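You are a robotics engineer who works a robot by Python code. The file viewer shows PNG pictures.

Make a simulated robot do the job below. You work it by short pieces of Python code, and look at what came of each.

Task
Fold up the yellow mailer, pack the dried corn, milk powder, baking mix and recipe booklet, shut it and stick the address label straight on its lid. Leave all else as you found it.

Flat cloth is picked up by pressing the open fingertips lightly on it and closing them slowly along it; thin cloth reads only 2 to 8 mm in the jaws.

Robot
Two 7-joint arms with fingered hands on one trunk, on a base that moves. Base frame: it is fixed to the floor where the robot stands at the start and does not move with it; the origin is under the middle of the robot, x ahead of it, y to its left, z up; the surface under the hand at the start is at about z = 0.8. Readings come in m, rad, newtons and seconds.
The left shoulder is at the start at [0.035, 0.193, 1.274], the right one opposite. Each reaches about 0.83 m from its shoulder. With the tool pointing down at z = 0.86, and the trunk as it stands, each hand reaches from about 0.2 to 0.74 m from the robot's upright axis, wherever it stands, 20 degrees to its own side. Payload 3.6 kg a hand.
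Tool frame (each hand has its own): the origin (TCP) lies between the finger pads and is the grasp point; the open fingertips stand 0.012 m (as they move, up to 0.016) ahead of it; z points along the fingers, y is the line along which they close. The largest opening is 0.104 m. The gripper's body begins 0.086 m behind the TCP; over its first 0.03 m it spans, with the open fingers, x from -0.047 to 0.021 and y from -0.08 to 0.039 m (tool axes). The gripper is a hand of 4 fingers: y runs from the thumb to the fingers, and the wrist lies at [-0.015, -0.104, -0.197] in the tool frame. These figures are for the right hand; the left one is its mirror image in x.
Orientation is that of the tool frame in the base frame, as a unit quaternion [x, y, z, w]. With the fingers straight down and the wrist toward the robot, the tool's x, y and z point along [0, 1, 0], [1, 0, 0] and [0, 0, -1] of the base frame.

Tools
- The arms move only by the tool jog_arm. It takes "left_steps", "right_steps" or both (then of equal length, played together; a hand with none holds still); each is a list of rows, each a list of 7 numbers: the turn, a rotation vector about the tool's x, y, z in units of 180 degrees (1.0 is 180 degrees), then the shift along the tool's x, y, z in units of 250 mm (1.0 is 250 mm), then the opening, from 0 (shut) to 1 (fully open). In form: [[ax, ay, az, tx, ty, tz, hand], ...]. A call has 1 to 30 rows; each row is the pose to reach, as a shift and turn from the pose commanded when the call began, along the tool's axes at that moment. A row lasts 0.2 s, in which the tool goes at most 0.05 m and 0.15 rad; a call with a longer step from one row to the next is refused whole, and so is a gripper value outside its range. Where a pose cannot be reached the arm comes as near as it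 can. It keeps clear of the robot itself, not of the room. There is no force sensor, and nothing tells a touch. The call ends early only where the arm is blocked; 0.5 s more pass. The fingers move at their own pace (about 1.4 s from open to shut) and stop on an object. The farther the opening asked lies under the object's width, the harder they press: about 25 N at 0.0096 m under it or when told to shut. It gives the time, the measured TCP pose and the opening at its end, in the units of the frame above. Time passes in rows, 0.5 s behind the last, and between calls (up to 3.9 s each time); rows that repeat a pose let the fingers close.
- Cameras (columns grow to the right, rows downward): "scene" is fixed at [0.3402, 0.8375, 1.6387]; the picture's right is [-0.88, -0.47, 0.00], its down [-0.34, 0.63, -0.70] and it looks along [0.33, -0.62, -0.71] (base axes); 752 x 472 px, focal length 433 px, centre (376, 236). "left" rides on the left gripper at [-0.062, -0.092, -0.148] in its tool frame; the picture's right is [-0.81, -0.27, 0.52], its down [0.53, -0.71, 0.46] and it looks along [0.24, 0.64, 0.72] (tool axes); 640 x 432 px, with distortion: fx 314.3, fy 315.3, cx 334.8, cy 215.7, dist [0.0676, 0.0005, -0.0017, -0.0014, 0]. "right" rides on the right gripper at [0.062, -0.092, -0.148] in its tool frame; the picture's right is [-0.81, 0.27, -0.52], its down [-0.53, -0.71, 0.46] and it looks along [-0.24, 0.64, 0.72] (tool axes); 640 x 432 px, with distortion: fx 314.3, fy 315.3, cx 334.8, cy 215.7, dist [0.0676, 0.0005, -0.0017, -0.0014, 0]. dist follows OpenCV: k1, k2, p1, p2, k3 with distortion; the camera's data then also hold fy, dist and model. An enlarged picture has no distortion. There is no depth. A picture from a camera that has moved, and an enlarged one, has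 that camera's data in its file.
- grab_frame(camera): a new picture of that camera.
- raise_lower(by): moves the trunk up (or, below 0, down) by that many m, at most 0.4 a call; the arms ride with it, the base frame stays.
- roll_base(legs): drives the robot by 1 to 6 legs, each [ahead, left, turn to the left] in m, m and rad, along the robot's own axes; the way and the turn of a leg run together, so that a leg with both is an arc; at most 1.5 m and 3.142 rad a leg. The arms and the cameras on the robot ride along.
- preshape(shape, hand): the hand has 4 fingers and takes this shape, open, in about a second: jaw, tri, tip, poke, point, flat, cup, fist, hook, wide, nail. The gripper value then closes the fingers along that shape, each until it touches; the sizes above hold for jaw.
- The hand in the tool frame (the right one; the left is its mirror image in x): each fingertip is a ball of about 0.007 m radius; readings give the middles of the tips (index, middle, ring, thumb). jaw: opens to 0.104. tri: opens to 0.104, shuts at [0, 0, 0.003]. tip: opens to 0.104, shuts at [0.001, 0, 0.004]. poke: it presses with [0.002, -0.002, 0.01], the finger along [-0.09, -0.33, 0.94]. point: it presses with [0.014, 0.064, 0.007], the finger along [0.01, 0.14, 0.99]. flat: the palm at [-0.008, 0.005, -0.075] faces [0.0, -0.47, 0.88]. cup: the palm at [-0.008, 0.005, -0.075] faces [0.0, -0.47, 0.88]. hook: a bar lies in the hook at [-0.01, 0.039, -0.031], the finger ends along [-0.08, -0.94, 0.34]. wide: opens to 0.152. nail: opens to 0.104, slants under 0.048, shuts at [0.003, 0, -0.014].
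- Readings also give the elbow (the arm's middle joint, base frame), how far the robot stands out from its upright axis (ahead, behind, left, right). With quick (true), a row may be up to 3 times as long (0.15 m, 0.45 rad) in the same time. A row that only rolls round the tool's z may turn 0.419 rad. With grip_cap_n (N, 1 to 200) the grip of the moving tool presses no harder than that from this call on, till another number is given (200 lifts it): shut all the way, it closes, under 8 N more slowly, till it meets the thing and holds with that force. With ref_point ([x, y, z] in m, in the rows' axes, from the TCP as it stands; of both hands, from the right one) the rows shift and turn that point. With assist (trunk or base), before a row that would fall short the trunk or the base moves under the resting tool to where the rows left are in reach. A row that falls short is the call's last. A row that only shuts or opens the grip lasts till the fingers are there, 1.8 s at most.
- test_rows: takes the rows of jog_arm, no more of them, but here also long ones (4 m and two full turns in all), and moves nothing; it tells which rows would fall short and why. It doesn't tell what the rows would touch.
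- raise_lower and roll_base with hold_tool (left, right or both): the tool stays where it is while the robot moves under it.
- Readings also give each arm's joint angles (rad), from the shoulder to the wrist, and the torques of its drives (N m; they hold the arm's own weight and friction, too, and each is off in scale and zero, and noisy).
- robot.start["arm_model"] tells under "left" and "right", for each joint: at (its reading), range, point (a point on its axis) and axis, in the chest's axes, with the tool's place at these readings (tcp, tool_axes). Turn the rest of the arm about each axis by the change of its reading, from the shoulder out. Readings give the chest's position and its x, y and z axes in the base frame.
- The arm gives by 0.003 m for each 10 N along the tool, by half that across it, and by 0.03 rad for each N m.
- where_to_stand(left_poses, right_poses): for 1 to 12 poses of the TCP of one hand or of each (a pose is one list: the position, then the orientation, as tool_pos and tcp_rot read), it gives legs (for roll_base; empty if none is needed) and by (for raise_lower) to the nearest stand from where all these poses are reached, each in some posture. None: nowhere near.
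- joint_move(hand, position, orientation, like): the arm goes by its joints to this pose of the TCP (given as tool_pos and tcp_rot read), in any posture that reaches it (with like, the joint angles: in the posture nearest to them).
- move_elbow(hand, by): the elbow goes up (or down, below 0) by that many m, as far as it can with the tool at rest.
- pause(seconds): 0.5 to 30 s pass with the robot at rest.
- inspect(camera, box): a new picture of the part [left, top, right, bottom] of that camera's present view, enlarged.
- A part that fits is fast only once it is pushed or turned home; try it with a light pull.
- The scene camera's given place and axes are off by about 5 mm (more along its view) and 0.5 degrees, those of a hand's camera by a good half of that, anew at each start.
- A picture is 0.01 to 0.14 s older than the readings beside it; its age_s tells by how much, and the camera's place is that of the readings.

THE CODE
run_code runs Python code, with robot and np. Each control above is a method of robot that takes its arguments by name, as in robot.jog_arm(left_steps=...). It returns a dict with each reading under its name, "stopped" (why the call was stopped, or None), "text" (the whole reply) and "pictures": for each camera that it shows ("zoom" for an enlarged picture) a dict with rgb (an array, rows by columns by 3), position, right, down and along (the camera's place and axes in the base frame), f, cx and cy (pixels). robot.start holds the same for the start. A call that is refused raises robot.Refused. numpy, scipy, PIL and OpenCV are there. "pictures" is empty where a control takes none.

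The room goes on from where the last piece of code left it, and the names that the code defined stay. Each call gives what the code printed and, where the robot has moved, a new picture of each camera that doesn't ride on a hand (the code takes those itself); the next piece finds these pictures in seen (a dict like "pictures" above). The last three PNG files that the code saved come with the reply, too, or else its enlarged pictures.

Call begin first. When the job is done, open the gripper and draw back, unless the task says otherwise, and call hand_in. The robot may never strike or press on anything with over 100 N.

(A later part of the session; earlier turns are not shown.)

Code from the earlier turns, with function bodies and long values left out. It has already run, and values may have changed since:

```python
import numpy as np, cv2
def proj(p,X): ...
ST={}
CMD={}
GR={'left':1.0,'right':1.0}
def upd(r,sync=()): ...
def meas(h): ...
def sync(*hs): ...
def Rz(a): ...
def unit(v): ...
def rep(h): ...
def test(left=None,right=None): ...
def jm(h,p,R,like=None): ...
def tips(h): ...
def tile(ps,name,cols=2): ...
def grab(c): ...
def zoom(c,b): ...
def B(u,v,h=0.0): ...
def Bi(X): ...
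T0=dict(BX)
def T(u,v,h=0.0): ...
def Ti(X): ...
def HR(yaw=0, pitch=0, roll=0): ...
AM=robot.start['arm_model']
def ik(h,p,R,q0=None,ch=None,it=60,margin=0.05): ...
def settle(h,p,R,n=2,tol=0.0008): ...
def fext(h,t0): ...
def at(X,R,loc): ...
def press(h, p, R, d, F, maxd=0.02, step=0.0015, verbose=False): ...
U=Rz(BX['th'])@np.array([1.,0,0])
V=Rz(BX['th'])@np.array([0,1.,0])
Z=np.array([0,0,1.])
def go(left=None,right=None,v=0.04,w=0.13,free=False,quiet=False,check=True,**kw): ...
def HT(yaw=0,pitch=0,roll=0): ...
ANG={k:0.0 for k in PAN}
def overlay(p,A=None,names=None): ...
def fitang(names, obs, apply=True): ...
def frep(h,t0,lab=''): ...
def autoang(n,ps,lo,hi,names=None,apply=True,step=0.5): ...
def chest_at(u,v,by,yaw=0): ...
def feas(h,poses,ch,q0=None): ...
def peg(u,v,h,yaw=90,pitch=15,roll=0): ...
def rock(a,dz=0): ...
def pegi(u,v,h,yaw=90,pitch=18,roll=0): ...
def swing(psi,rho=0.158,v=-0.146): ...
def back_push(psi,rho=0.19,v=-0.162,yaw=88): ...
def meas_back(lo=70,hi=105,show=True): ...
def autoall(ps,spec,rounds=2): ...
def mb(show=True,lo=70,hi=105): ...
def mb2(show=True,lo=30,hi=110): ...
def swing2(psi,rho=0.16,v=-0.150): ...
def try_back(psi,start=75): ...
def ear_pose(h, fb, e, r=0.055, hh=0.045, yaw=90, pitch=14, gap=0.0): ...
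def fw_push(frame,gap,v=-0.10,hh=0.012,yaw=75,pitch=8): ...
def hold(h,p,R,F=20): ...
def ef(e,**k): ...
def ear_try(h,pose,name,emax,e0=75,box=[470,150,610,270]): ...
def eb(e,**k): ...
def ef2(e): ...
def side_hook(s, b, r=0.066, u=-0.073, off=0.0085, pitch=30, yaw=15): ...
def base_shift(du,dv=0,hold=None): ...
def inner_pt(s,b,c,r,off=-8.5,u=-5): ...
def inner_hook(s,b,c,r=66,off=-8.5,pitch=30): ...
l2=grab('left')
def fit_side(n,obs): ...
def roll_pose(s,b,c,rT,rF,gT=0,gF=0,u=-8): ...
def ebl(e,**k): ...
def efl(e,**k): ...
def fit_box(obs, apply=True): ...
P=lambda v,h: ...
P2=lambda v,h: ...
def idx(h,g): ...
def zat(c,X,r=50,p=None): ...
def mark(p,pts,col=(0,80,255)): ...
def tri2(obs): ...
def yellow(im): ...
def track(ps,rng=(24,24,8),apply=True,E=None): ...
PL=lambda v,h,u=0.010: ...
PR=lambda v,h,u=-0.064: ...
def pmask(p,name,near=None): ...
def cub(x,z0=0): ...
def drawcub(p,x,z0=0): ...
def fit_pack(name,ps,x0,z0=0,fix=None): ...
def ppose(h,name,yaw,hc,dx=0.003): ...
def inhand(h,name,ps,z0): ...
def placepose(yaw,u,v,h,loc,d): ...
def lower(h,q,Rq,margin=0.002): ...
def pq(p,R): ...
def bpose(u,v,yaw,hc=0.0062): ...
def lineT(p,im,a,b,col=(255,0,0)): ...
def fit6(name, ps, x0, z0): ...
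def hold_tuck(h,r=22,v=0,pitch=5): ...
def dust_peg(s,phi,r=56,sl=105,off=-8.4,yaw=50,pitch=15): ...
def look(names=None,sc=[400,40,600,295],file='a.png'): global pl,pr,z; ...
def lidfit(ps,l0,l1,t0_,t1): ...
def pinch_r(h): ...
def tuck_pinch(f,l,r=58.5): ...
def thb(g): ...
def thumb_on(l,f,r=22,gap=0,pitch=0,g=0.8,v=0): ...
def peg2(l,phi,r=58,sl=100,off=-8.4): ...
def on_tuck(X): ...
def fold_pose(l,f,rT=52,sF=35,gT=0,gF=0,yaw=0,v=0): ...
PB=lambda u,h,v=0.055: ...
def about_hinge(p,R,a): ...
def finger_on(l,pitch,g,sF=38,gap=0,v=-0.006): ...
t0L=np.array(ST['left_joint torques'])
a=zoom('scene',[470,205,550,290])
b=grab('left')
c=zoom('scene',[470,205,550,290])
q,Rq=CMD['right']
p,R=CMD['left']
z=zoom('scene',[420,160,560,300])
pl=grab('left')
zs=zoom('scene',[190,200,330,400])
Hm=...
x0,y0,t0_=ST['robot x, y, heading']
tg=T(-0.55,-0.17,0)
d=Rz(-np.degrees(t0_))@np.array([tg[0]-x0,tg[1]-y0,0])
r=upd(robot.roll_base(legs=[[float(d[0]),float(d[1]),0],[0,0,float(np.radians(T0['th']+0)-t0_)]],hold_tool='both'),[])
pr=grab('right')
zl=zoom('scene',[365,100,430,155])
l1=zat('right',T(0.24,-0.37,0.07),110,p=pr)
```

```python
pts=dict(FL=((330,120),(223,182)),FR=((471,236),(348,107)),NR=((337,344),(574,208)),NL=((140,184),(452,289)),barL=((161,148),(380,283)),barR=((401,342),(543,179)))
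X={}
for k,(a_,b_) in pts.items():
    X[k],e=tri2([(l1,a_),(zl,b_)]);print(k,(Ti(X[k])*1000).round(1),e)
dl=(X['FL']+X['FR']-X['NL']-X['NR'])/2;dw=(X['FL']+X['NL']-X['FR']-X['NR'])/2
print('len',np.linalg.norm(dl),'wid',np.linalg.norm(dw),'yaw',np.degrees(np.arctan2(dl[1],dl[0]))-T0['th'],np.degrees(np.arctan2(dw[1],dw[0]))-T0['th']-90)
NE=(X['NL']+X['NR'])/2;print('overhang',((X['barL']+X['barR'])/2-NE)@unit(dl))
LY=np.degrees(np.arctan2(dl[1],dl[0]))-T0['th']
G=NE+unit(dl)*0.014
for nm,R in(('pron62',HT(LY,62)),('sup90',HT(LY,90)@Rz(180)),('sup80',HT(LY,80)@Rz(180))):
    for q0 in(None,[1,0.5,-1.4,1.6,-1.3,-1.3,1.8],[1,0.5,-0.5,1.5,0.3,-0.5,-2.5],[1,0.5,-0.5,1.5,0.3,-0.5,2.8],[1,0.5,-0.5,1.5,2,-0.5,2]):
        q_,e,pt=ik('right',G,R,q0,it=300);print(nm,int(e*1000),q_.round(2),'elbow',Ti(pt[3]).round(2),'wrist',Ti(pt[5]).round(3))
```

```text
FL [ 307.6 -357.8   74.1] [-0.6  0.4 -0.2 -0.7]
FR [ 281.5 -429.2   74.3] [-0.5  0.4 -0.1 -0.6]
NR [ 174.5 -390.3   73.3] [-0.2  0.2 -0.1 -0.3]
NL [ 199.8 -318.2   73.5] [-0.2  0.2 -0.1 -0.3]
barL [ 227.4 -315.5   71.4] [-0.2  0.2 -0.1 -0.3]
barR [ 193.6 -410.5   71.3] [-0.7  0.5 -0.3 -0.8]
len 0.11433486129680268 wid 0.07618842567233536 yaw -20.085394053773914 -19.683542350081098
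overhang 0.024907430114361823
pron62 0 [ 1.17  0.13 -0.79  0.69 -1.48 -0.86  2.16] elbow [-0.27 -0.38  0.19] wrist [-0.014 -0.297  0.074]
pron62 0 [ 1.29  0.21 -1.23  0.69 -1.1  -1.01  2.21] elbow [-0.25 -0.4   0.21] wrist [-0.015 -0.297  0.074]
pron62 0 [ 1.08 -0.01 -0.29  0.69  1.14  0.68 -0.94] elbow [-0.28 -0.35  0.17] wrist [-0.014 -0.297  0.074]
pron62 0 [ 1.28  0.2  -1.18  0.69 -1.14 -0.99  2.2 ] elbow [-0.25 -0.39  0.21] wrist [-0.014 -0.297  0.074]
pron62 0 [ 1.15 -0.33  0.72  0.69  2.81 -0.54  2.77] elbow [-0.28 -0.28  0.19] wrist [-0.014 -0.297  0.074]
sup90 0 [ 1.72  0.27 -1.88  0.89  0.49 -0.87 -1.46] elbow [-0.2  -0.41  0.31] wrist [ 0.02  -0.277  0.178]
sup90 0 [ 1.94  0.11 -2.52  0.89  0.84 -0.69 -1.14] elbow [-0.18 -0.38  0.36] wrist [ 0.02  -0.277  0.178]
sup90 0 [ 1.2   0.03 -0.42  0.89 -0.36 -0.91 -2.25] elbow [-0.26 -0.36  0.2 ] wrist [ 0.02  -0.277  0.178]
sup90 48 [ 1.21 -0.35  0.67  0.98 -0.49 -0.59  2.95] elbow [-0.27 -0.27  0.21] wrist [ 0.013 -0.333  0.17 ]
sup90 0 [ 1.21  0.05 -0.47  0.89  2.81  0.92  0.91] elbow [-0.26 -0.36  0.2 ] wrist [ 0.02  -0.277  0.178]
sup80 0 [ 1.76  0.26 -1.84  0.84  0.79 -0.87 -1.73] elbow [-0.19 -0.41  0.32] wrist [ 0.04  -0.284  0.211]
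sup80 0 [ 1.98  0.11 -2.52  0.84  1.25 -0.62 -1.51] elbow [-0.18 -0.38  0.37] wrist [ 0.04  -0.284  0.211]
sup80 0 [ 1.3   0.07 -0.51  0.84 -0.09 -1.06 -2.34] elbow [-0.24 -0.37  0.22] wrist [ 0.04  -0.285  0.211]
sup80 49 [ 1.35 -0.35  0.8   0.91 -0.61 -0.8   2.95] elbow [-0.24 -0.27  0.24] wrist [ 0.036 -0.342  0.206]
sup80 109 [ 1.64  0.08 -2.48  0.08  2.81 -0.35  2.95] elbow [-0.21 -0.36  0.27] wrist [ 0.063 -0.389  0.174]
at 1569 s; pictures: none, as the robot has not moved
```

```python
DL=unit(np.r_[dl[:2],0]);LY=-19.9
SUP=lambda yaw,al,H=HT:H(yaw,90-al)@Rz(180)
Rs=SUP(LY,0)
Pm=T(0.08,-0.36,0.20)
W=[(T(0.08,-0.39,0.19),HT(-12,45)@Rz(15),0.35),(Pm,HT(LY,60)@Rz(60),0.35),(Pm,HT(LY,72)@Rz(120),0.35),(T(0.09,-0.34,0.16),HT(LY,82)@Rz(175),0.35)]
go(right=W,v=0.03,w=0.13)
print(Ti(np.array(ST['right_elbow'])))
pg=at(NE+DL*0.009,Rs,[-0.005,0,0]);pg[2]=0.8735
go(right=[(pg-DL*0.05+Z*0.01,Rs,0.3)],v=0.02)
settle('right',pg-DL*0.035,Rs)
pr=grab('right');l2=zat('right',T(0.22,-0.365,0.07),130,p=pr);zl=zoom('scene',[365,85,475,165])
tile([pr['rgb'],mark(l2,[X[k] for k in X]),mark(zl,tips('right'))],'a.png')
```

```text
Traceback (most recent call last):
  File "code191", line 6, in <module>
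    go(right=W,v=0.03,w=0.13)
    ~~^^^^^^^^^^^^^^^^^^^^^^^
  File "code26", line 10, in go
    if 'fall short' in t: raise RuntimeError('NOT MOVED (%d rows): '%len(idx)+t.split('\n'+'left fingertips')[0].split('\nright fingertips')[0])
                          ^^^^^^^^^^^^^^^^^^^^^^^^^^^^^^^^^^^^^^^^^^^^^^^^^^^^^^^^^^^^^^^^^^^^^^^^^^^^^^^^^^^^^^^^^^^^^^^^^^^^^^^^^^^^^^^^^^^^^^
RuntimeError: NOT MOVED (29 rows): right hand would fall short: row 26, 27, 28, 29 (row 26: the arm would meet the robot's body; short by 0.005 m and 0.122 rad; another posture of the arm reaches the last pose; with assist the robot looks for a place from which the rows are in reach)
at 1569 s; pictures: scene
```

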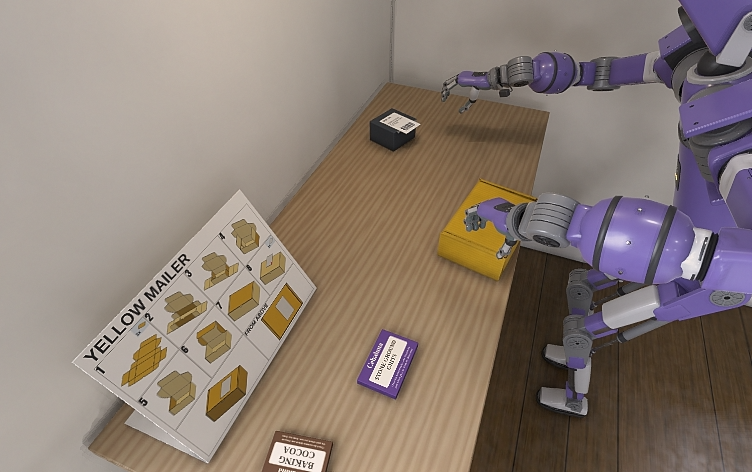

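```python
base_shift(0.03,0.14,hold='both');sync('left','right')
test(right=W+[(at(NE+DL*0.009,Rs,[-0.005,0,0]),Rs,0.3)])
go(right=W,v=0.03,w=0.13)
print(Ti(np.array(ST['right_elbow'])))
pg=at(NE+DL*0.009,Rs,[-0.005,0,0]);pg[2]=0.8735
go(right=[(pg-DL*0.05+Z*0.01,Rs,0.3)],v=0.02)
settle('right',pg-DL*0.035,Rs)
pr=grab('right');l2=zat('right',T(0.22,-0.365,0.07),130,p=pr);zl=zoom('scene',[365,85,475,165])
tile([pr['rgb'],mark(l2,[X[k] for k in X]),mark(zl,tips('right'))],'a.png')
```

```text
None [-0.5271 -0.0262  0.    ]
every row is in reach
right fingertips at the last pose, as now bent (base frame): [[0.832, -0.332, 0.84], [0.836, -0.316, 0.84], [0.835, -0.298, 0.839], [0.832, -0.326, 0.907]]
right p [ 0.723  -0.3162  0.9589] err mm [-0.3 -1.2 -1.1] deg 0.3 w 0.0377 q [ 0.89 -0.21  0.3   1.84 -0.39 -1.42  3.02] tq [12.2  0.5 -2.2  5.4  0.1  0.7  0. ]
[-0.3027 -0.1641  0.1444]
right p [ 0.7812 -0.316   0.883 ] err mm [ 0.8 -2.9 -0.5] deg 0.3 w 0.0326 q [ 0.93 -0.26  0.48  1.48 -0.35 -0.88  3.02] tq [13.   1.  -3.2  6.1  0.1  0.9  0. ]
at 1581 s; pictures: scene, a.png
```

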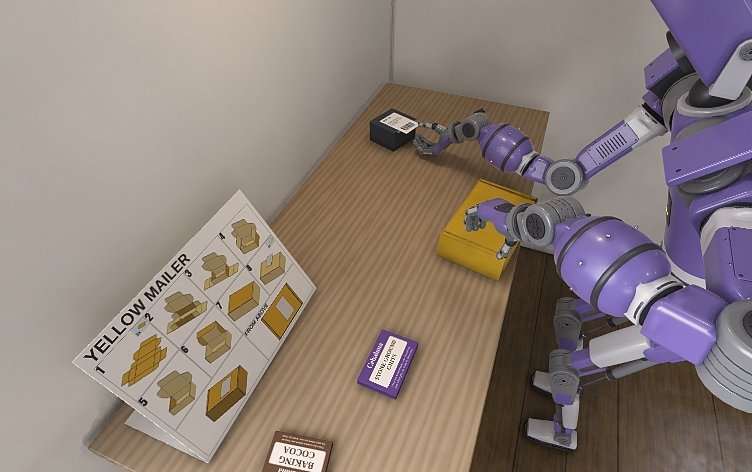

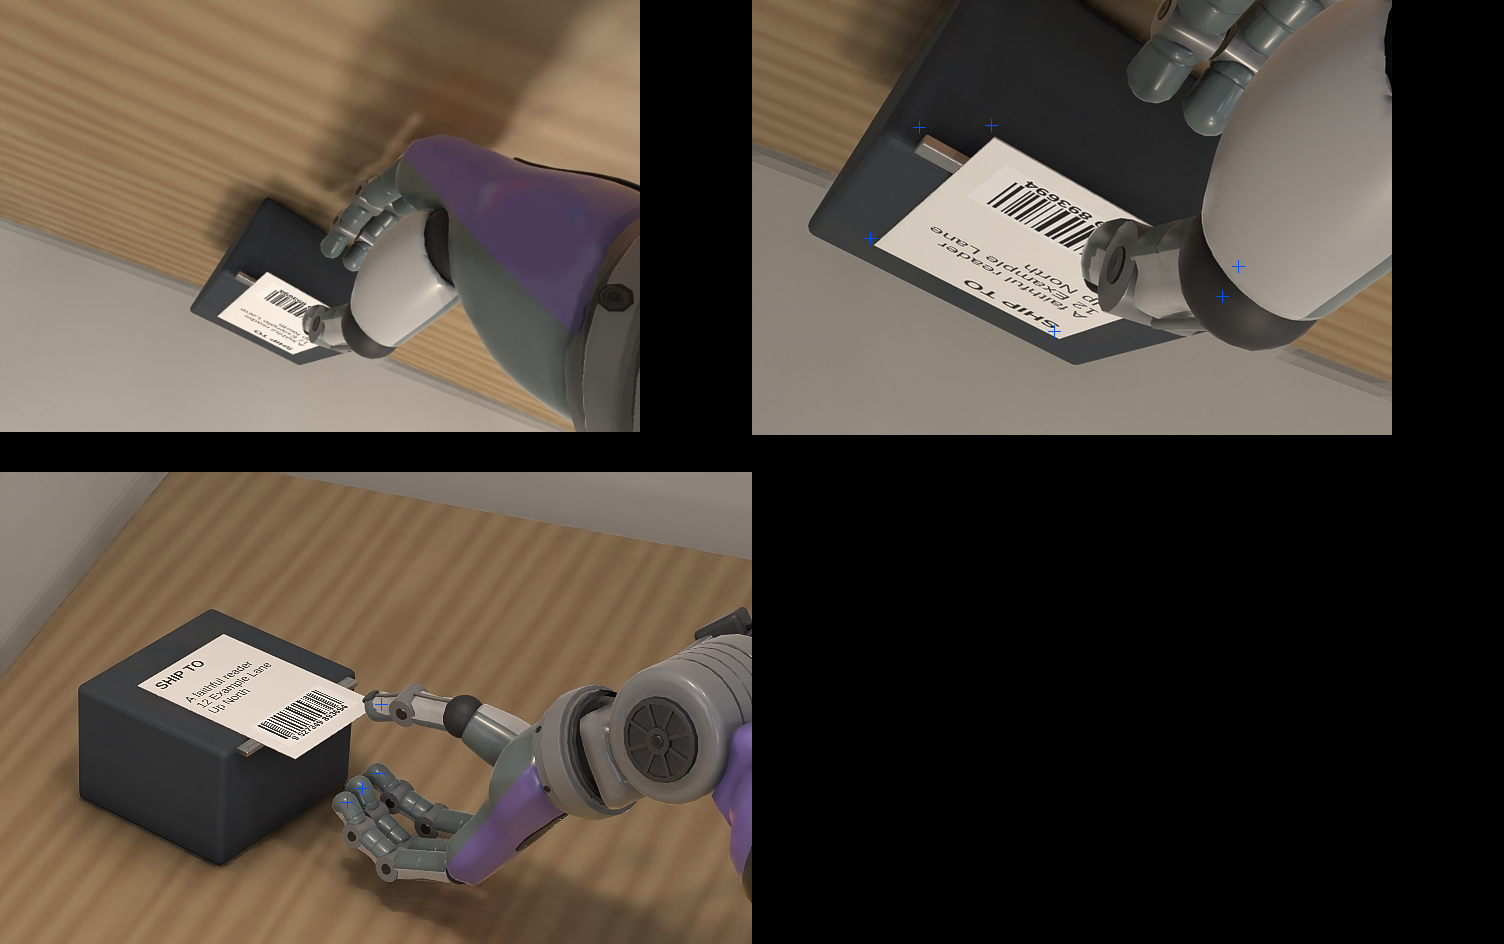

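```python
pf=T(0.08,-0.35,0.26);Rf=SUP(LY,5)
go(right=[(pg-DL*0.07+Z*0.03,SUP(LY,3)),(pf,Rf)],v=0.025)
for q0 in([1.3,0.3,-1.0,1.5,0.1,-1.2,-1.9],[1.5,0.5,-1.4,1.5,0.4,-1.2,-1.6]):
    q_,e,pt=ik('right',pf,Rf,q0,it=300);print(int(e*1000),q_.round(2),'elbow',Ti(pt[3]).round(2),'wrist',Ti(pt[5]).round(3))
jm('right',pf,Rf,like=[float(x) for x in q_])
print(Ti(np.array(ST['right_elbow'])))
```

```text
right p [ 0.713  -0.3264  1.0605] err mm [-1.5 -0.3  0.5] deg 0.3 w 0.0332 q [ 1.05 -0.15  0.3   2.   -0.33 -1.67  3.01] tq [12.8  1.7 -2.4  4.   0.1  0.9  0. ]
0 [ 1.29  0.92 -0.73  1.99  0.51 -1.55 -2.09] elbow [-0.29 -0.46  0.29] wrist [-0.091 -0.272  0.381]
0 [ 1.71  1.07 -1.28  1.99  0.65 -1.39 -1.85] elbow [-0.29 -0.48  0.36] wrist [-0.091 -0.272  0.381]
right p [ 0.714 -0.325  1.06 ] err mm [-0.5  1.1  0. ] deg 0.1 w 0.0332 q [ 1.7   1.07 -1.26  1.99  0.66 -1.39 -1.87] tq [11.8  3.3  7.4  0.6 -0.6  0.3 -0. ]
[-0.2947 -0.4778  0.3584]
at 1589 s; pictures: scene
```

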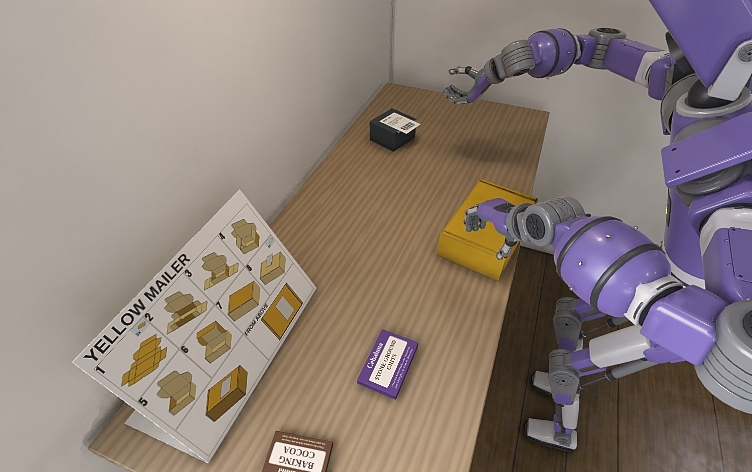

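```python
go(right=[(pg-DL*0.07+Z*0.04,SUP(LY,2),0.3),(pg-DL*0.035,Rs,0.3)],v=0.025)
settle('right',pg-DL*0.03,Rs)
pr=grab('right');l2=zat('right',T(0.22,-0.365,0.07),110,p=pr)
go(right=[(pg-DL*0.004,Rs,0.22)],v=0.006);settle('right',pg-DL*0.002,Rs)
print((Ti(tips('right'))*1000).round(1).tolist(),((tips('right')-NE)@DL*1000).round(1))
pr=grab('right');l3=zat('right',T(0.22,-0.365,0.07),110,p=pr);zl=zoom('scene',[375,105,445,160])
tile([mark(l2,[X[k] for k in X]),mark(l3,[X[k] for k in X]+list(tips('right'))),mark(zl,list(tips('right'))+[X[k] for k in X])],'a.png')
```

```text
right p [ 0.7952 -0.318   0.8742] err mm [ 0.2 -1.4  0.7] deg 0.3 w 0.0332 q [ 1.42  0.75 -1.37  1.38  0.21 -0.95 -1.68] tq [13.8  5.1  6.3  1.9 -0.6  0.  -0.1]
right p [ 0.8236 -0.3251  0.8728] err mm [-1.6 -1.4 -0.7] deg 0.4 w 0.0241 q [ 1.45  0.69 -1.37  1.21  0.26 -0.86 -1.75] tq [14.7  4.6  6.1  1.8 -0.6  0.2 -0. ]
[[193.0, -366.3, 54.3], [198.9, -351.0, 54.2], [200.8, -332.6, 55.1], [193.1, -360.6, 92.3]] [9.6 9.9 5.4 7.7]
at 1596 s; pictures: scene, a.png
```

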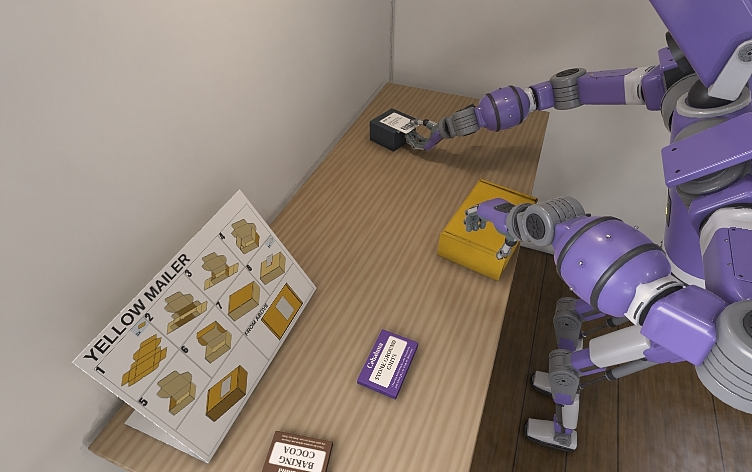

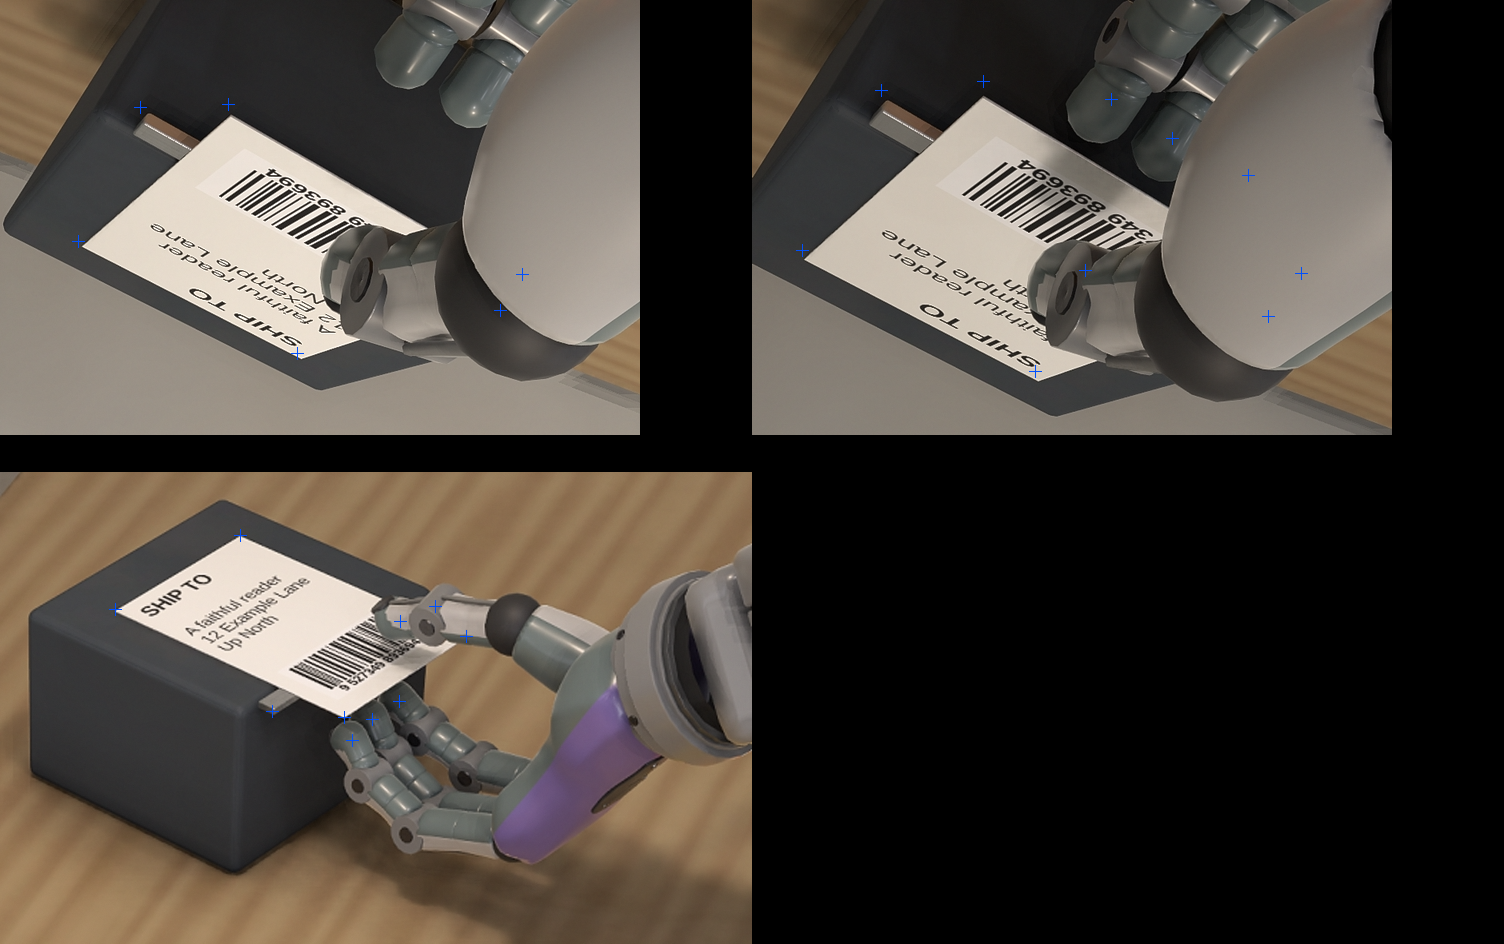

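```python
import inspect as _insp
print(CMD, GR)
print({k:Ti(v) for k,v in X.items()})
print([Ti(t) for t in tips('right')])
pr=grab('right'); zs=zoom('scene',[375,105,445,160]); ps=grab('scene')
from PIL import Image
Image.fromarray(pr['rgb']).save('a.png'); Image.fromarray(zs['rgb']).save('b.png'); Image.fromarray(ps['rgb']).save('c.png')
```

```text
<lambda> (yaw, al, H=<function HT at 0x7f488195df80>)
{'left': (array([0.4274, 0.1779, 0.9983]), array([[ 0.6172,  0.7753,  0.1343],
       [ 0.7868, -0.6078, -0.1075],
       [-0.0017,  0.172 , -0.9851]])), 'right': (array([ 0.8264, -0.3227,  0.8735]), array([[-0.2236,  0.0016,  0.9747],
       [-0.9747,  0.0049, -0.2236],
       [-0.0051, -1.    ,  0.0004]]))} {'left': 0.6, 'right': 0.22}
{'FL': array([ 0.3076, -0.3578,  0.0741]), 'FR': array([ 0.2815, -0.4292,  0.0743]), 'NR': array([ 0.1745, -0.3903,  0.0733]), 'NL': array([ 0.1998, -0.3182,  0.0735]), 'barL': array([ 0.2274, -0.3155,  0.0714]), 'barR': array([ 0.1936, -0.4105,  0.0713])}
[array([ 0.193 , -0.3663,  0.0543]), array([ 0.1989, -0.351 ,  0.0542]), array([ 0.2008, -0.3326,  0.0551]), array([ 0.1931, -0.3606,  0.0923])]
at 1596 s; pictures: a.png, b.png, c.png
```

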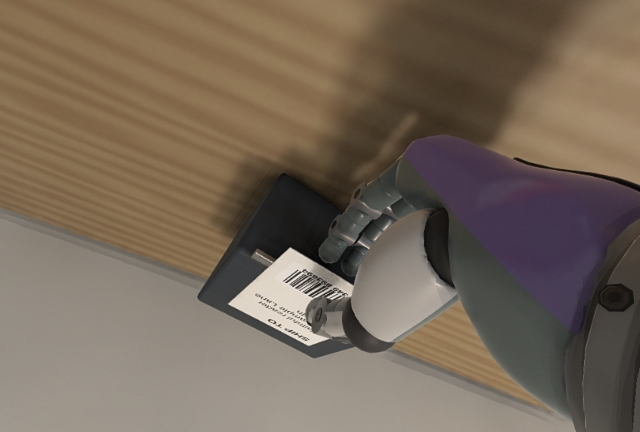

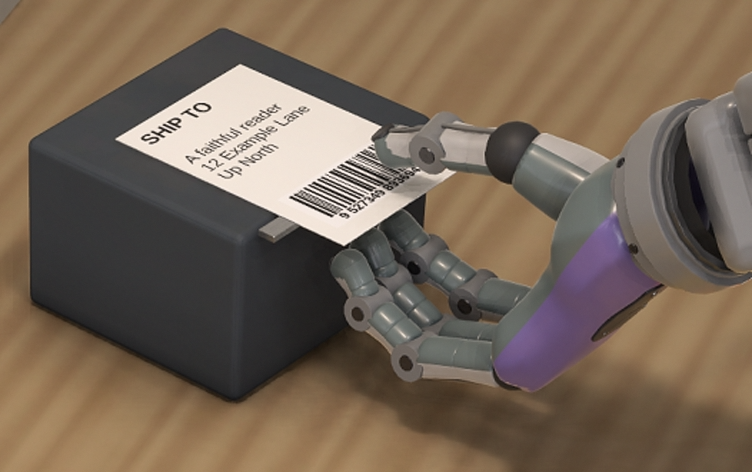

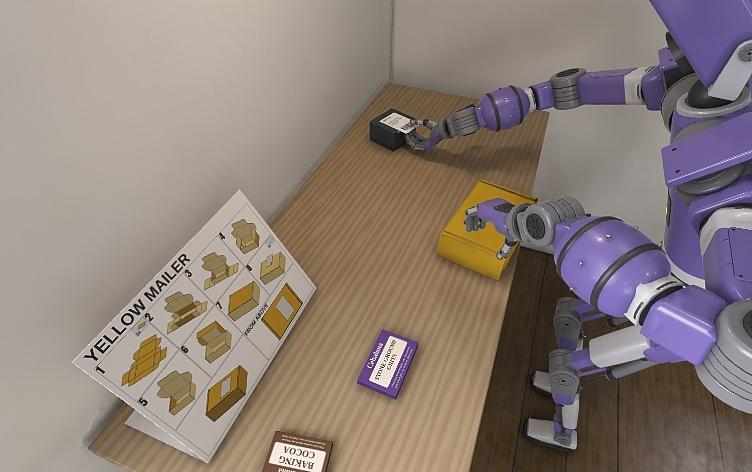

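```python
Rs=SUP(LY,0)
p1=pg+Z*0.0005
go(right=[(p1,Rs,0.22)],v=0.01)
settle('right',p1,Rs)
t0r=np.array(ST['right_joint torques'])
p1c=CMD['right'][0].copy()
go(right=[(p1c,Rs,0.10)],v=0.01)
zs1=zoom('scene',[375,105,445,160])
print([Ti(t).round(4) for t in tips('right')], fext('right',t0r))
pr=grab('right'); zr=zoom('right',[200,200,400,350])
Image.fromarray(zs1['rgb']).save('a.png'); Image.fromarray(zr['rgb']).save('b.png')
```

```text
right p [ 0.8278 -0.3261  0.8743] err mm [-1.3 -1.5  0.3] deg 0.5 w 0.0251 q [ 1.46  0.68 -1.37  1.19  0.27 -0.84 -1.77] tq [15.7  4.6  5.9  1.5 -0.6  0.2 -0. ]
right p [ 0.8283 -0.3261  0.8724] err mm [-0.1 -0.7 -2. ] deg 0.1 w 0.0173 q [ 1.45  0.69 -1.36  1.2   0.26 -0.84 -1.75] tq [15.   4.5  5.9  1.8 -0.7  0.1  0. ]
[array([ 0.1941, -0.37  ,  0.0592]), array([ 0.201 , -0.3555,  0.0576]), array([ 0.2025, -0.3379,  0.0592]), array([ 0.1956, -0.3644,  0.0885])] [ 1.2309 -0.068  -1.2412]
at 1598 s; pictures: scene, a.png, b.png
```

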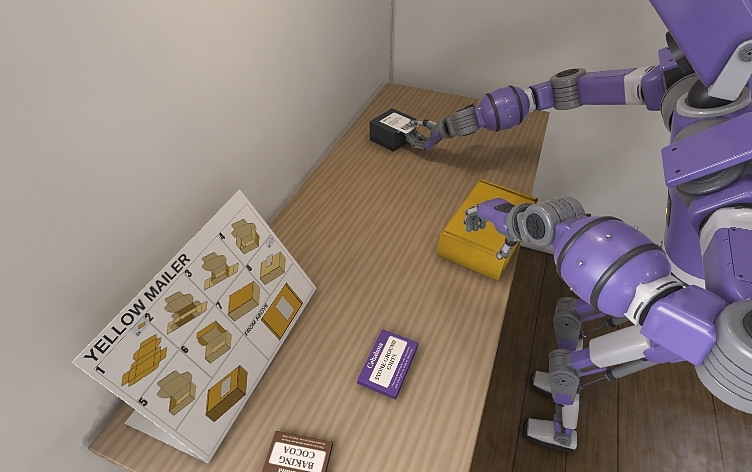

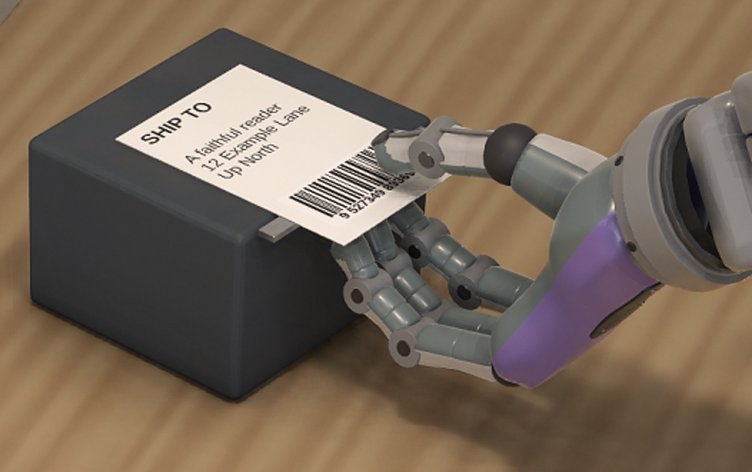

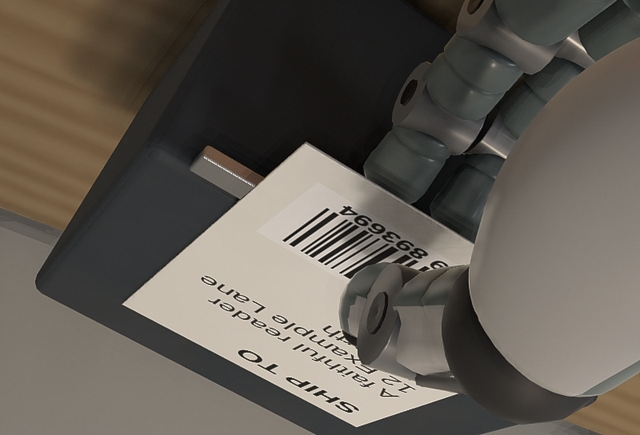

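```python
go(right=[(p1c+Z*0.0007,Rs,0.05)],v=0.01)
p1c=CMD['right'][0].copy()
print([Ti(t).round(4) for t in tips('right')], fext('right',t0r))
go(right=[(p1c,Rs,0.0)],v=0.01)
r=robot.pause(seconds=0.7); upd(r)
zs1=zoom('scene',[375,105,445,160])
print([Ti(t).round(4) for t in tips('right')], fext('right',t0r))
zr=zoom('right',[200,200,400,350])
Image.fromarray(zs1['rgb']).save('a.png'); Image.fromarray(zr['rgb']).save('b.png')
print(r['text'])
```

```text
right p [ 0.8283 -0.3258  0.8732] err mm [-0.1 -0.4 -1.9] deg 0.2 w 0.006 q [ 1.45  0.68 -1.36  1.19  0.26 -0.84 -1.76] tq [15.1  5.   6.2  1.7 -0.6  0.1  0. ]
[array([ 0.1947, -0.3697,  0.0648]), array([ 0.1998, -0.3534,  0.0641]), array([ 0.2023, -0.3372,  0.0634]), array([ 0.1956, -0.3641,  0.084 ])] [ 0.9504  0.2062 -1.0936]
right p [ 0.8277 -0.3257  0.8761] err mm [-0.7 -0.3  1. ] deg 0.4 w 0.0 q [ 1.46  0.68 -1.36  1.2   0.26 -0.84 -1.76] tq [13.9  3.9  5.   2.  -0.1  0.3 -0. ]
[array([ 0.1939, -0.3686,  0.0715]), array([ 0.1976, -0.3534,  0.0723]), array([ 0.2014, -0.3365,  0.0725]), array([ 0.1939, -0.3634,  0.0809])] [-0.6125 -0.5321  2.7234]
clock: 1600.9
left_tool_pos: [0.426, 0.1789, 0.9972]
left_tcp_rot: [0.896, 0.437, 0.038, 0.077]
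left_width: 0.0625
left_shape: jaw
left_fingertips: [[-0.006, 0.0378, 0.0037], [0.0108, 0.0375, 0.0039], [0.0277, 0.0388, 0.0], [-0.0002, -0.0392, 0.0025]]
left_joint angles: [1.211, 1.635, -0.913, 2.424, 1.47, -0.627, 0.035]
left_joint torques: [4.44, 7.28, 7.96, 1.01, 0.25, 0.61, 0.06]
left_elbow: [0.0895, 0.4342, 1.2135]
right_tool_pos: [0.8273, -0.3254, 0.8762]
right_tcp_rot: [-0.443, 0.553, -0.553, 0.437]
right_width: 0.0
right_shape: jaw
right_fingertips: [[0.0049, 0.0047, 0.0038], [-0.0106, 0.0038, 0.0021], [-0.0278, 0.0035, 0.0], [0.0001, -0.0047, 0.002]]
right_joint angles: [1.461, 0.686, -1.367, 1.197, 0.276, -0.848, -1.77]
right_joint torques: [13.83, 3.68, 5.29, 1.59, -0.07, 0.26, 0.07]
right_elbow: [0.4038, -0.4083, 1.0698]
trunk travel left (down, up): [-0.435, 0.101]
robot x, y, heading: [0.0733, -0.0766, 0.123]
stands out: [0.738, 0.26, 0.573, 0.437]
chest position: [0.1177, -0.0718, 1.2112]
chest axes: [[0.899, 0.1108, -0.4236], [-0.1223, 0.9925, -0.0001], [0.4204, 0.0519, 0.9058]]
at 1601 s; pictures: scene, a.png, b.png
```

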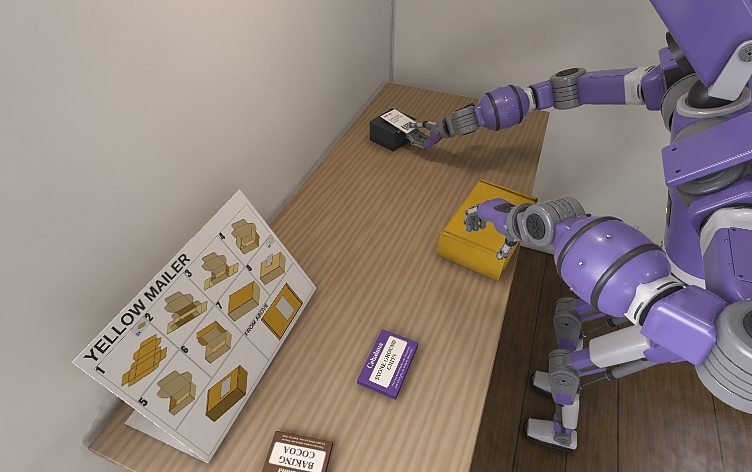

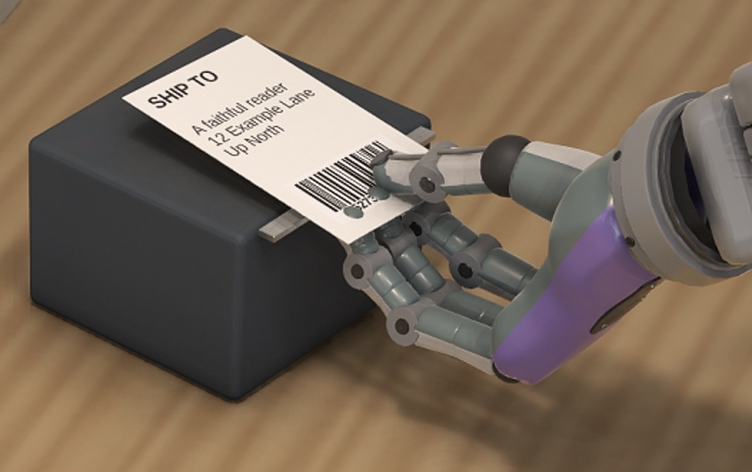

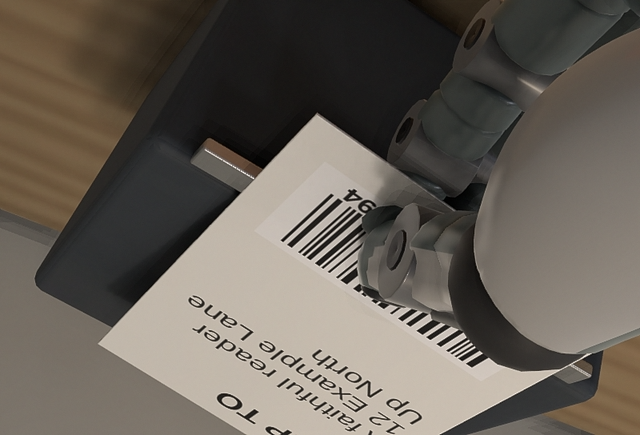

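```python
go(right=[(p1c+Z*0.01,Rs,0.0)],v=0.005)
print(fext('right',t0r))
go(right=[(p1c+Z*0.06-DL*0.02,Rs,0.0)],v=0.012)
print([Ti(t).round(4) for t in tips('right')], fext('right',t0r))
zs1=zoom('scene',[375,85,455,145])
pr=grab('right')
zr=zoom('right',[200,200,440,400])
Image.fromarray(zs1['rgb']).save('a.png'); Image.fromarray(zr['rgb']).save('b.png'); Image.fromarray(pr['rgb']).save('c.png')
print(ST['right_fingertips'])
```

```text
right p [ 0.8273 -0.3253  0.8838] err mm [-1.1  0.1 -1.3] deg 0.4 w 0.0 q [ 1.47  0.7  -1.36  1.23  0.3  -0.87 -1.78] tq [15.6  4.3  5.9  1.4 -0.5  0.3 -0. ]
[-1.8065  0.0767  0.663 ]
right p [ 0.8095 -0.3193  0.9354] err mm [0.6 1.5 0.3] deg 0.3 w 0.0 q [ 1.53  0.79 -1.36  1.44  0.35 -1.01 -1.8 ] tq [15.   3.9  6.8  1.5 -0.7  0.3  0. ]
[array([ 0.1775, -0.3607,  0.1295]), array([ 0.1818, -0.3446,  0.1327]), array([ 0.1835, -0.3292,  0.1343]), array([ 0.1775, -0.3548,  0.1404])] [-1.3905  0.0828 -0.6077]
[[0.005, 0.0059, 0.0044], [-0.0116, 0.0027, 0.0029], [-0.0266, 0.0011, -0.0007], [-0.0005, -0.005, 0.0024]]
at 1603 s; pictures: scene, a.png, b.png, c.png
```

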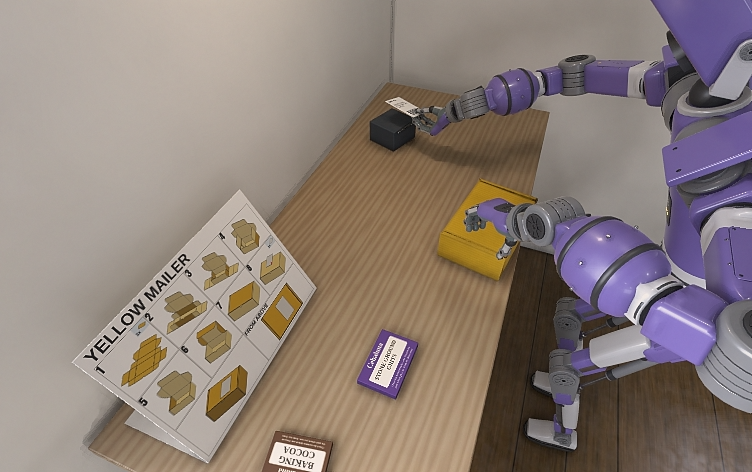

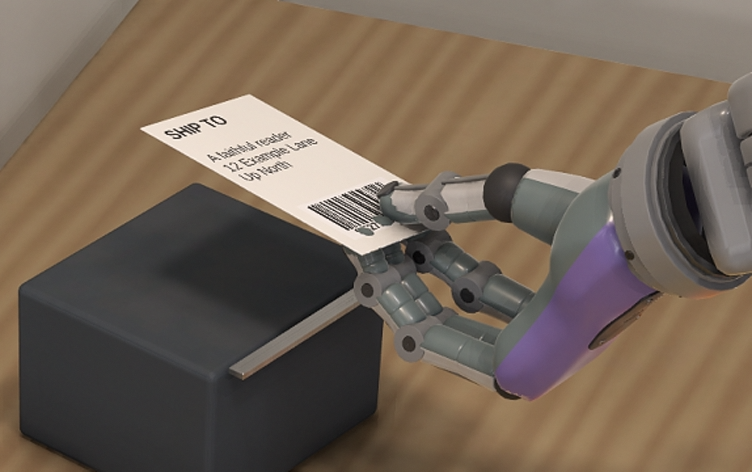

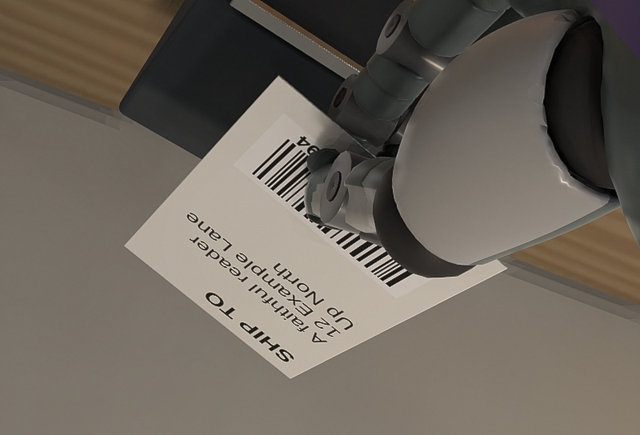

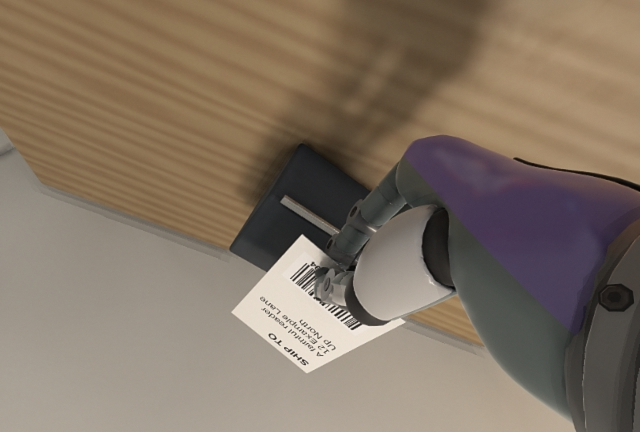

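```python
from scipy.optimize import least_squares
from scipy.spatial.transform import Rotation as Rot
LW,LL=0.076,0.114
LC={'FL':np.array([LL/2,LW/2,0]),'FR':np.array([LL/2,-LW/2,0]),'NR':np.array([-LL/2,-LW/2,0]),'NL':np.array([-LL/2,LW/2,0])}
def P1(p,Xw): return np.array(proj(p,np.array(Xw))).reshape(-1)[:2]
def labfit(obs,c0,R0,w=None):
    def res(x):
        R=Rot.from_rotvec(x[3:]).as_matrix()@R0; c=c0+x[:3]
        out=[]
        for p,d in obs:
            dist=np.linalg.norm(c-np.array(p['position']))
            for k,px in d.items():
                out+=list((P1(p,c+R@LC[k])-np.array(px))*dist/p['f']*1000)
        return np.array(out)
    s=least_squares(res,np.zeros(6),x_scale=[.001]*3+[.01]*3)
    return c0+s.x[:3],Rot.from_rotvec(s.x[3:]).as_matrix()@R0,s.fun
print(meas('right'))
pm,Rm=meas('right')
R0=np.column_stack([Rm[:,2],-Rm[:,0],-Rm[:,1]]); print(np.linalg.det(R0))
c0=pm+Rm@np.array([-0.005,0,0.048])
oh=(zr,{'NR':(278,75),'FR':(124,245),'FL':(290,378),'NL':(507,267)}); os_=(zs1,{'FL':(140,128),'FR':(249,94),'NL':(362,255)})
def showlab(c,R,pm,Rm):
    print('tool corners',{k:((Rm.T@(c+R@v-pm))*1000).round(1).tolist() for k,v in LC.items()})
    Rl=Rm.T@R
    print('axes in tool: long',Rl[:,0].round(3),'left',Rl[:,1].round(3),'n',Rl[:,2].round(3))
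for obs in ([oh],[oh,os_]):
    c,R,f=labfit(obs,c0,R0); print(f.round(1)); showlab(c,R,pm,Rm)
```

```text
(array([ 0.8095, -0.3193,  0.9354]), array([[-0.2275, -0.0051,  0.9738],
       [-0.9738, -0.0004, -0.2275],
       [ 0.0016, -1.    , -0.0049]]))
0.9999999999999994
[ 0.  -0.  -0.   0.   0.1 -0.  -0.   0. ]
tool corners {'FL': [-45.9, -21.7, 101.7], 'FR': [28.4, -6.2, 105.1], 'NR': [30.5, 8.3, -7.9], 'NL': [-43.8, -7.2, -11.3]}
axes in tool: long [-0.019 -0.127  0.992] left [-0.978 -0.204 -0.045] n [ 0.208 -0.971 -0.12 ]
[ 0.2 -0.5 -0.  -0.2  0.5 -0.5  0.8 -0.6 -0.4 -0.2 -0.2 -0.7 -0.4 -1.4]
tool corners {'FL': [-45.8, -21.3, 100.6], 'FR': [28.7, -6.3, 103.9], 'NR': [30.9, 7.9, -9.2], 'NL': [-43.6, -7.1, -12.5]}
axes in tool: long [-0.019 -0.125  0.992] left [-0.979 -0.197 -0.044] n [ 0.201 -0.972 -0.119]
at 1603 s; pictures: none, as the robot has not moved
```

```python
r=robot.pause(seconds=3); upd(r); print(ST['right_fingertips'])
zr2=zoom('right',[200,200,440,400]); Image.fromarray(zr2['rgb']).save('a.png')
am=robot.start['arm_model']
print(am['right'].keys() if isinstance(am['right'],dict) else type(am['right']))
print(am['right'])
```

```text
[[0.0067, 0.0056, 0.0036], [-0.0109, 0.0033, 0.0021], [-0.0283, 0.0008, -0.0005], [0.0013, -0.005, 0.0023]]
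dict_keys(['at', 'range', 'point', 'axis', 'slides', 'tcp', 'tool_axes'])
{'at': [0.244, 1.48877, 0.02409, 2.0628, 1.15995, -1.03934, 0.57596], 'range': [[-1.15192, 2.96706], [-0.40143, 2.56563], [-2.56563, 2.56563], [0.03491, 2.51327], [-2.86234, 2.86234], [-2.00713, 2.00713], [-3.00197, 3.00197]], 'point': [[0.02, -0.1246, 0.0], [0.02, -0.1926, 0.0], [0.0218, -0.2859, -0.0074], [0.0543, -0.5036, -0.0171], [0.1455, -0.486, 0.0095], [0.3102, -0.3942, 0.0625], [0.354, -0.3942, 0.0294]], 'axis': [[0.0, -1.0, 0.0], [-0.9704, 0.0, -0.2415], [0.0198, -0.9966, -0.0795], [-0.264, -0.0819, 0.961], [0.8405, 0.4691, 0.2709], [0.3282, -0.8388, 0.4343], [0.7975, -0.0003, -0.6033]], 'slides': [False, False, False, False, False, False, False], 'tcp': [0.4646, -0.3792, -0.0986], 'tool_axes': [[0.0004, 1.0, 0.0], [0.9618, -0.0004, 0.2738], [0.2738, -0.0001, -0.9618]]}
at 1606 s; pictures: scene, a.png
```

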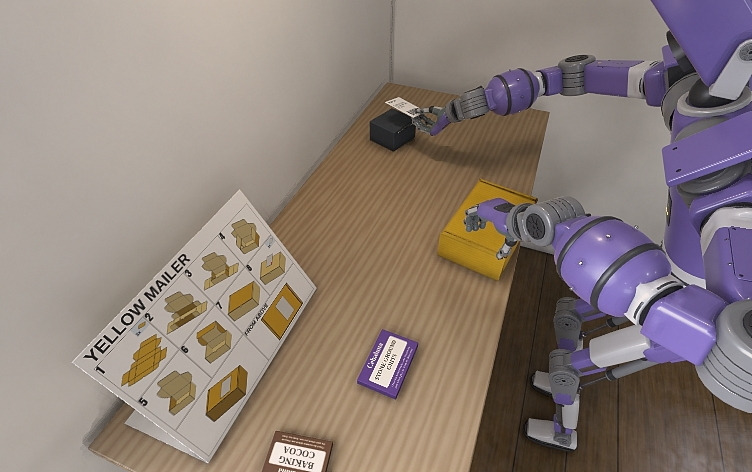

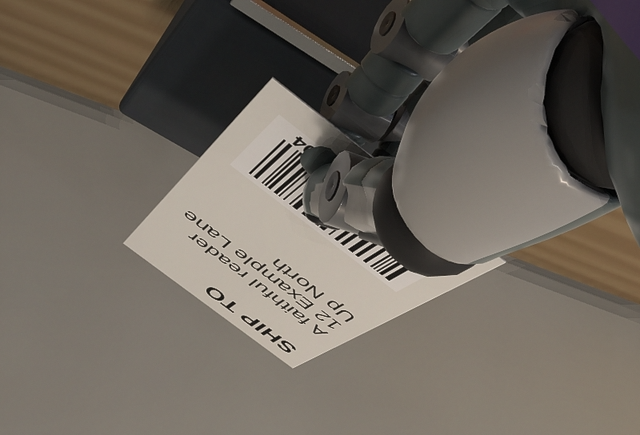

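```python
pm,Rm=meas('right')
c,R,f=labfit([(zr2,{'NR':(272,78),'FR':(122.5,243),'FL':(293,367),'NL':(506,260)})],c,R); print(f.round(1)); showlab(c,R,pm,Rm)
cl,Rl=Rm.T@(c-pm),Rm.T@R
def lab_target(th,h=0.0835,du=0,dv=0,yaw=0):
    d=np.cos(np.radians(yaw))*U+np.sin(np.radians(yaw))*V; l=np.cross(Z,d)
    a=np.radians(th); lo=np.cos(a)*d-np.sin(a)*Z
    Rw=np.column_stack([lo,l,np.cross(lo,l)])
    fe=B(0.057+du,-0.019+dv,h)
    return fe-lo*LL/2,Rw
def tool_for(cw,Rw):
    Rt=Rw@Rl.T; return cw-Rt@cl,Rt
pt,Rt=tool_for(*lab_target(25)); print(Bi(pt),U,V)
qr=np.array(ST['right_joint angles']); ql=np.array(ST['left_joint angles'])
for u,v in [(-0.527,-0.026),(-0.6,0.05),(-0.62,0.1),(-0.62,0.15),(-0.68,0.1),(-0.68,0.15),(-0.72,0.12)]:
    for by in (-0.06,):
        ch=chest_at(u,v,by,0)
        q,e,pts=ik('right',pt,Rt,qr,ch,200)
        el=ch[1].T@(pts[3]-ch[0]); wr=ch[1].T@(pts[5]-ch[0])
        q2,e2,pts2=ik('left',B(0.047,-0.019,0.095),HR(-70,20),ql,ch,200)
        print(u,v,'R',q.round(2),round(e,4),el.round(2),wr.round(2),'| L',q2.round(2),round(e2,4))
print(AM['left']['range'])
```

```text
[ 0.  -0.1 -0.   0.1  0.  -0.1 -0.   0.1]
tool corners {'FL': [-46.1, -18.0, 102.1], 'FR': [28.8, -6.1, 105.3], 'NR': [31.6, 6.5, -8.0], 'NL': [-43.3, -5.4, -11.2]}
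axes in tool: long [-0.025 -0.111  0.994] left [-0.987 -0.157 -0.042] n [ 0.161 -0.981 -0.105]
[-0.0375 -0.0251  0.1281] [ 0.9983 -0.058   0.    ] [0.058  0.9983 0.    ]
-0.527 -0.026 R [ 1.71  0.19 -1.69  2.24  1.01 -1.95 -1.03] 0.0 [ 0.33 -0.22  0.04] [ 0.23  0.04 -0.  ] | L [ 1.23  0.71 -1.12  1.88  1.49 -0.74 -0.58] 0.0001
-0.6 0.05 R [ 1.51  0.5  -1.42  2.22  0.82 -1.96 -1.49] 0.0 [ 0.31 -0.32 -0.01] [ 0.29 -0.03  0.03] | L [ 1.36  0.38 -1.13  1.47  1.52 -0.8  -0.67] 0.0
-0.62 0.1 R [ 1.52  0.68 -1.39  2.24  0.82 -1.86 -1.62] 0.0 [ 0.28 -0.37 -0.01] [ 0.31 -0.08  0.03] | L [ 1.4   0.21 -1.15  1.28  1.52 -0.79 -0.71] 0.0
-0.62 0.15 R [ 1.52  0.86 -1.39  2.29  0.84 -1.76 -1.69] 0.0 [ 0.25 -0.41 -0.01] [ 0.31 -0.13  0.03] | L [ 1.43  0.07 -1.18  1.15  1.49 -0.76 -0.69] 0.0001
-0.68 0.1 R [ 1.57  0.63 -1.38  2.02  0.84 -1.76 -1.76] 0.0 [ 0.29 -0.35  0.01] [ 0.37 -0.08  0.06] | L [ 1.48  0.04 -1.05  0.85  1.67 -0.89 -1.02] 0.0001
-0.68 0.15 R [ 1.58  0.79 -1.38  2.07  0.87 -1.68 -1.83] 0.0001 [ 0.26 -0.39  0.01] [ 0.37 -0.13  0.06] | L [ 1.53 -0.13 -1.04  0.64  1.67 -0.86 -1.08] 0.0002
-0.72 0.12 R [ 1.61  0.65 -1.38  1.88  0.87 -1.66 -1.88] 0.0 [ 0.29 -0.36  0.02] [ 0.4  -0.1   0.07] | L [ 1.65 -0.26 -0.9   0.19  1.77 -0.96 -1.41] 0.0082
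[[-1.15192, 2.96706], [-0.40143, 2.56563], [-2.56563, 2.56563], [0.03491, 2.51327], [-2.86234, 2.86234], [-2.00713, 2.00713], [-3.00197, 3.00197]]
at 1606 s; pictures: none, as the robot has not moved
```

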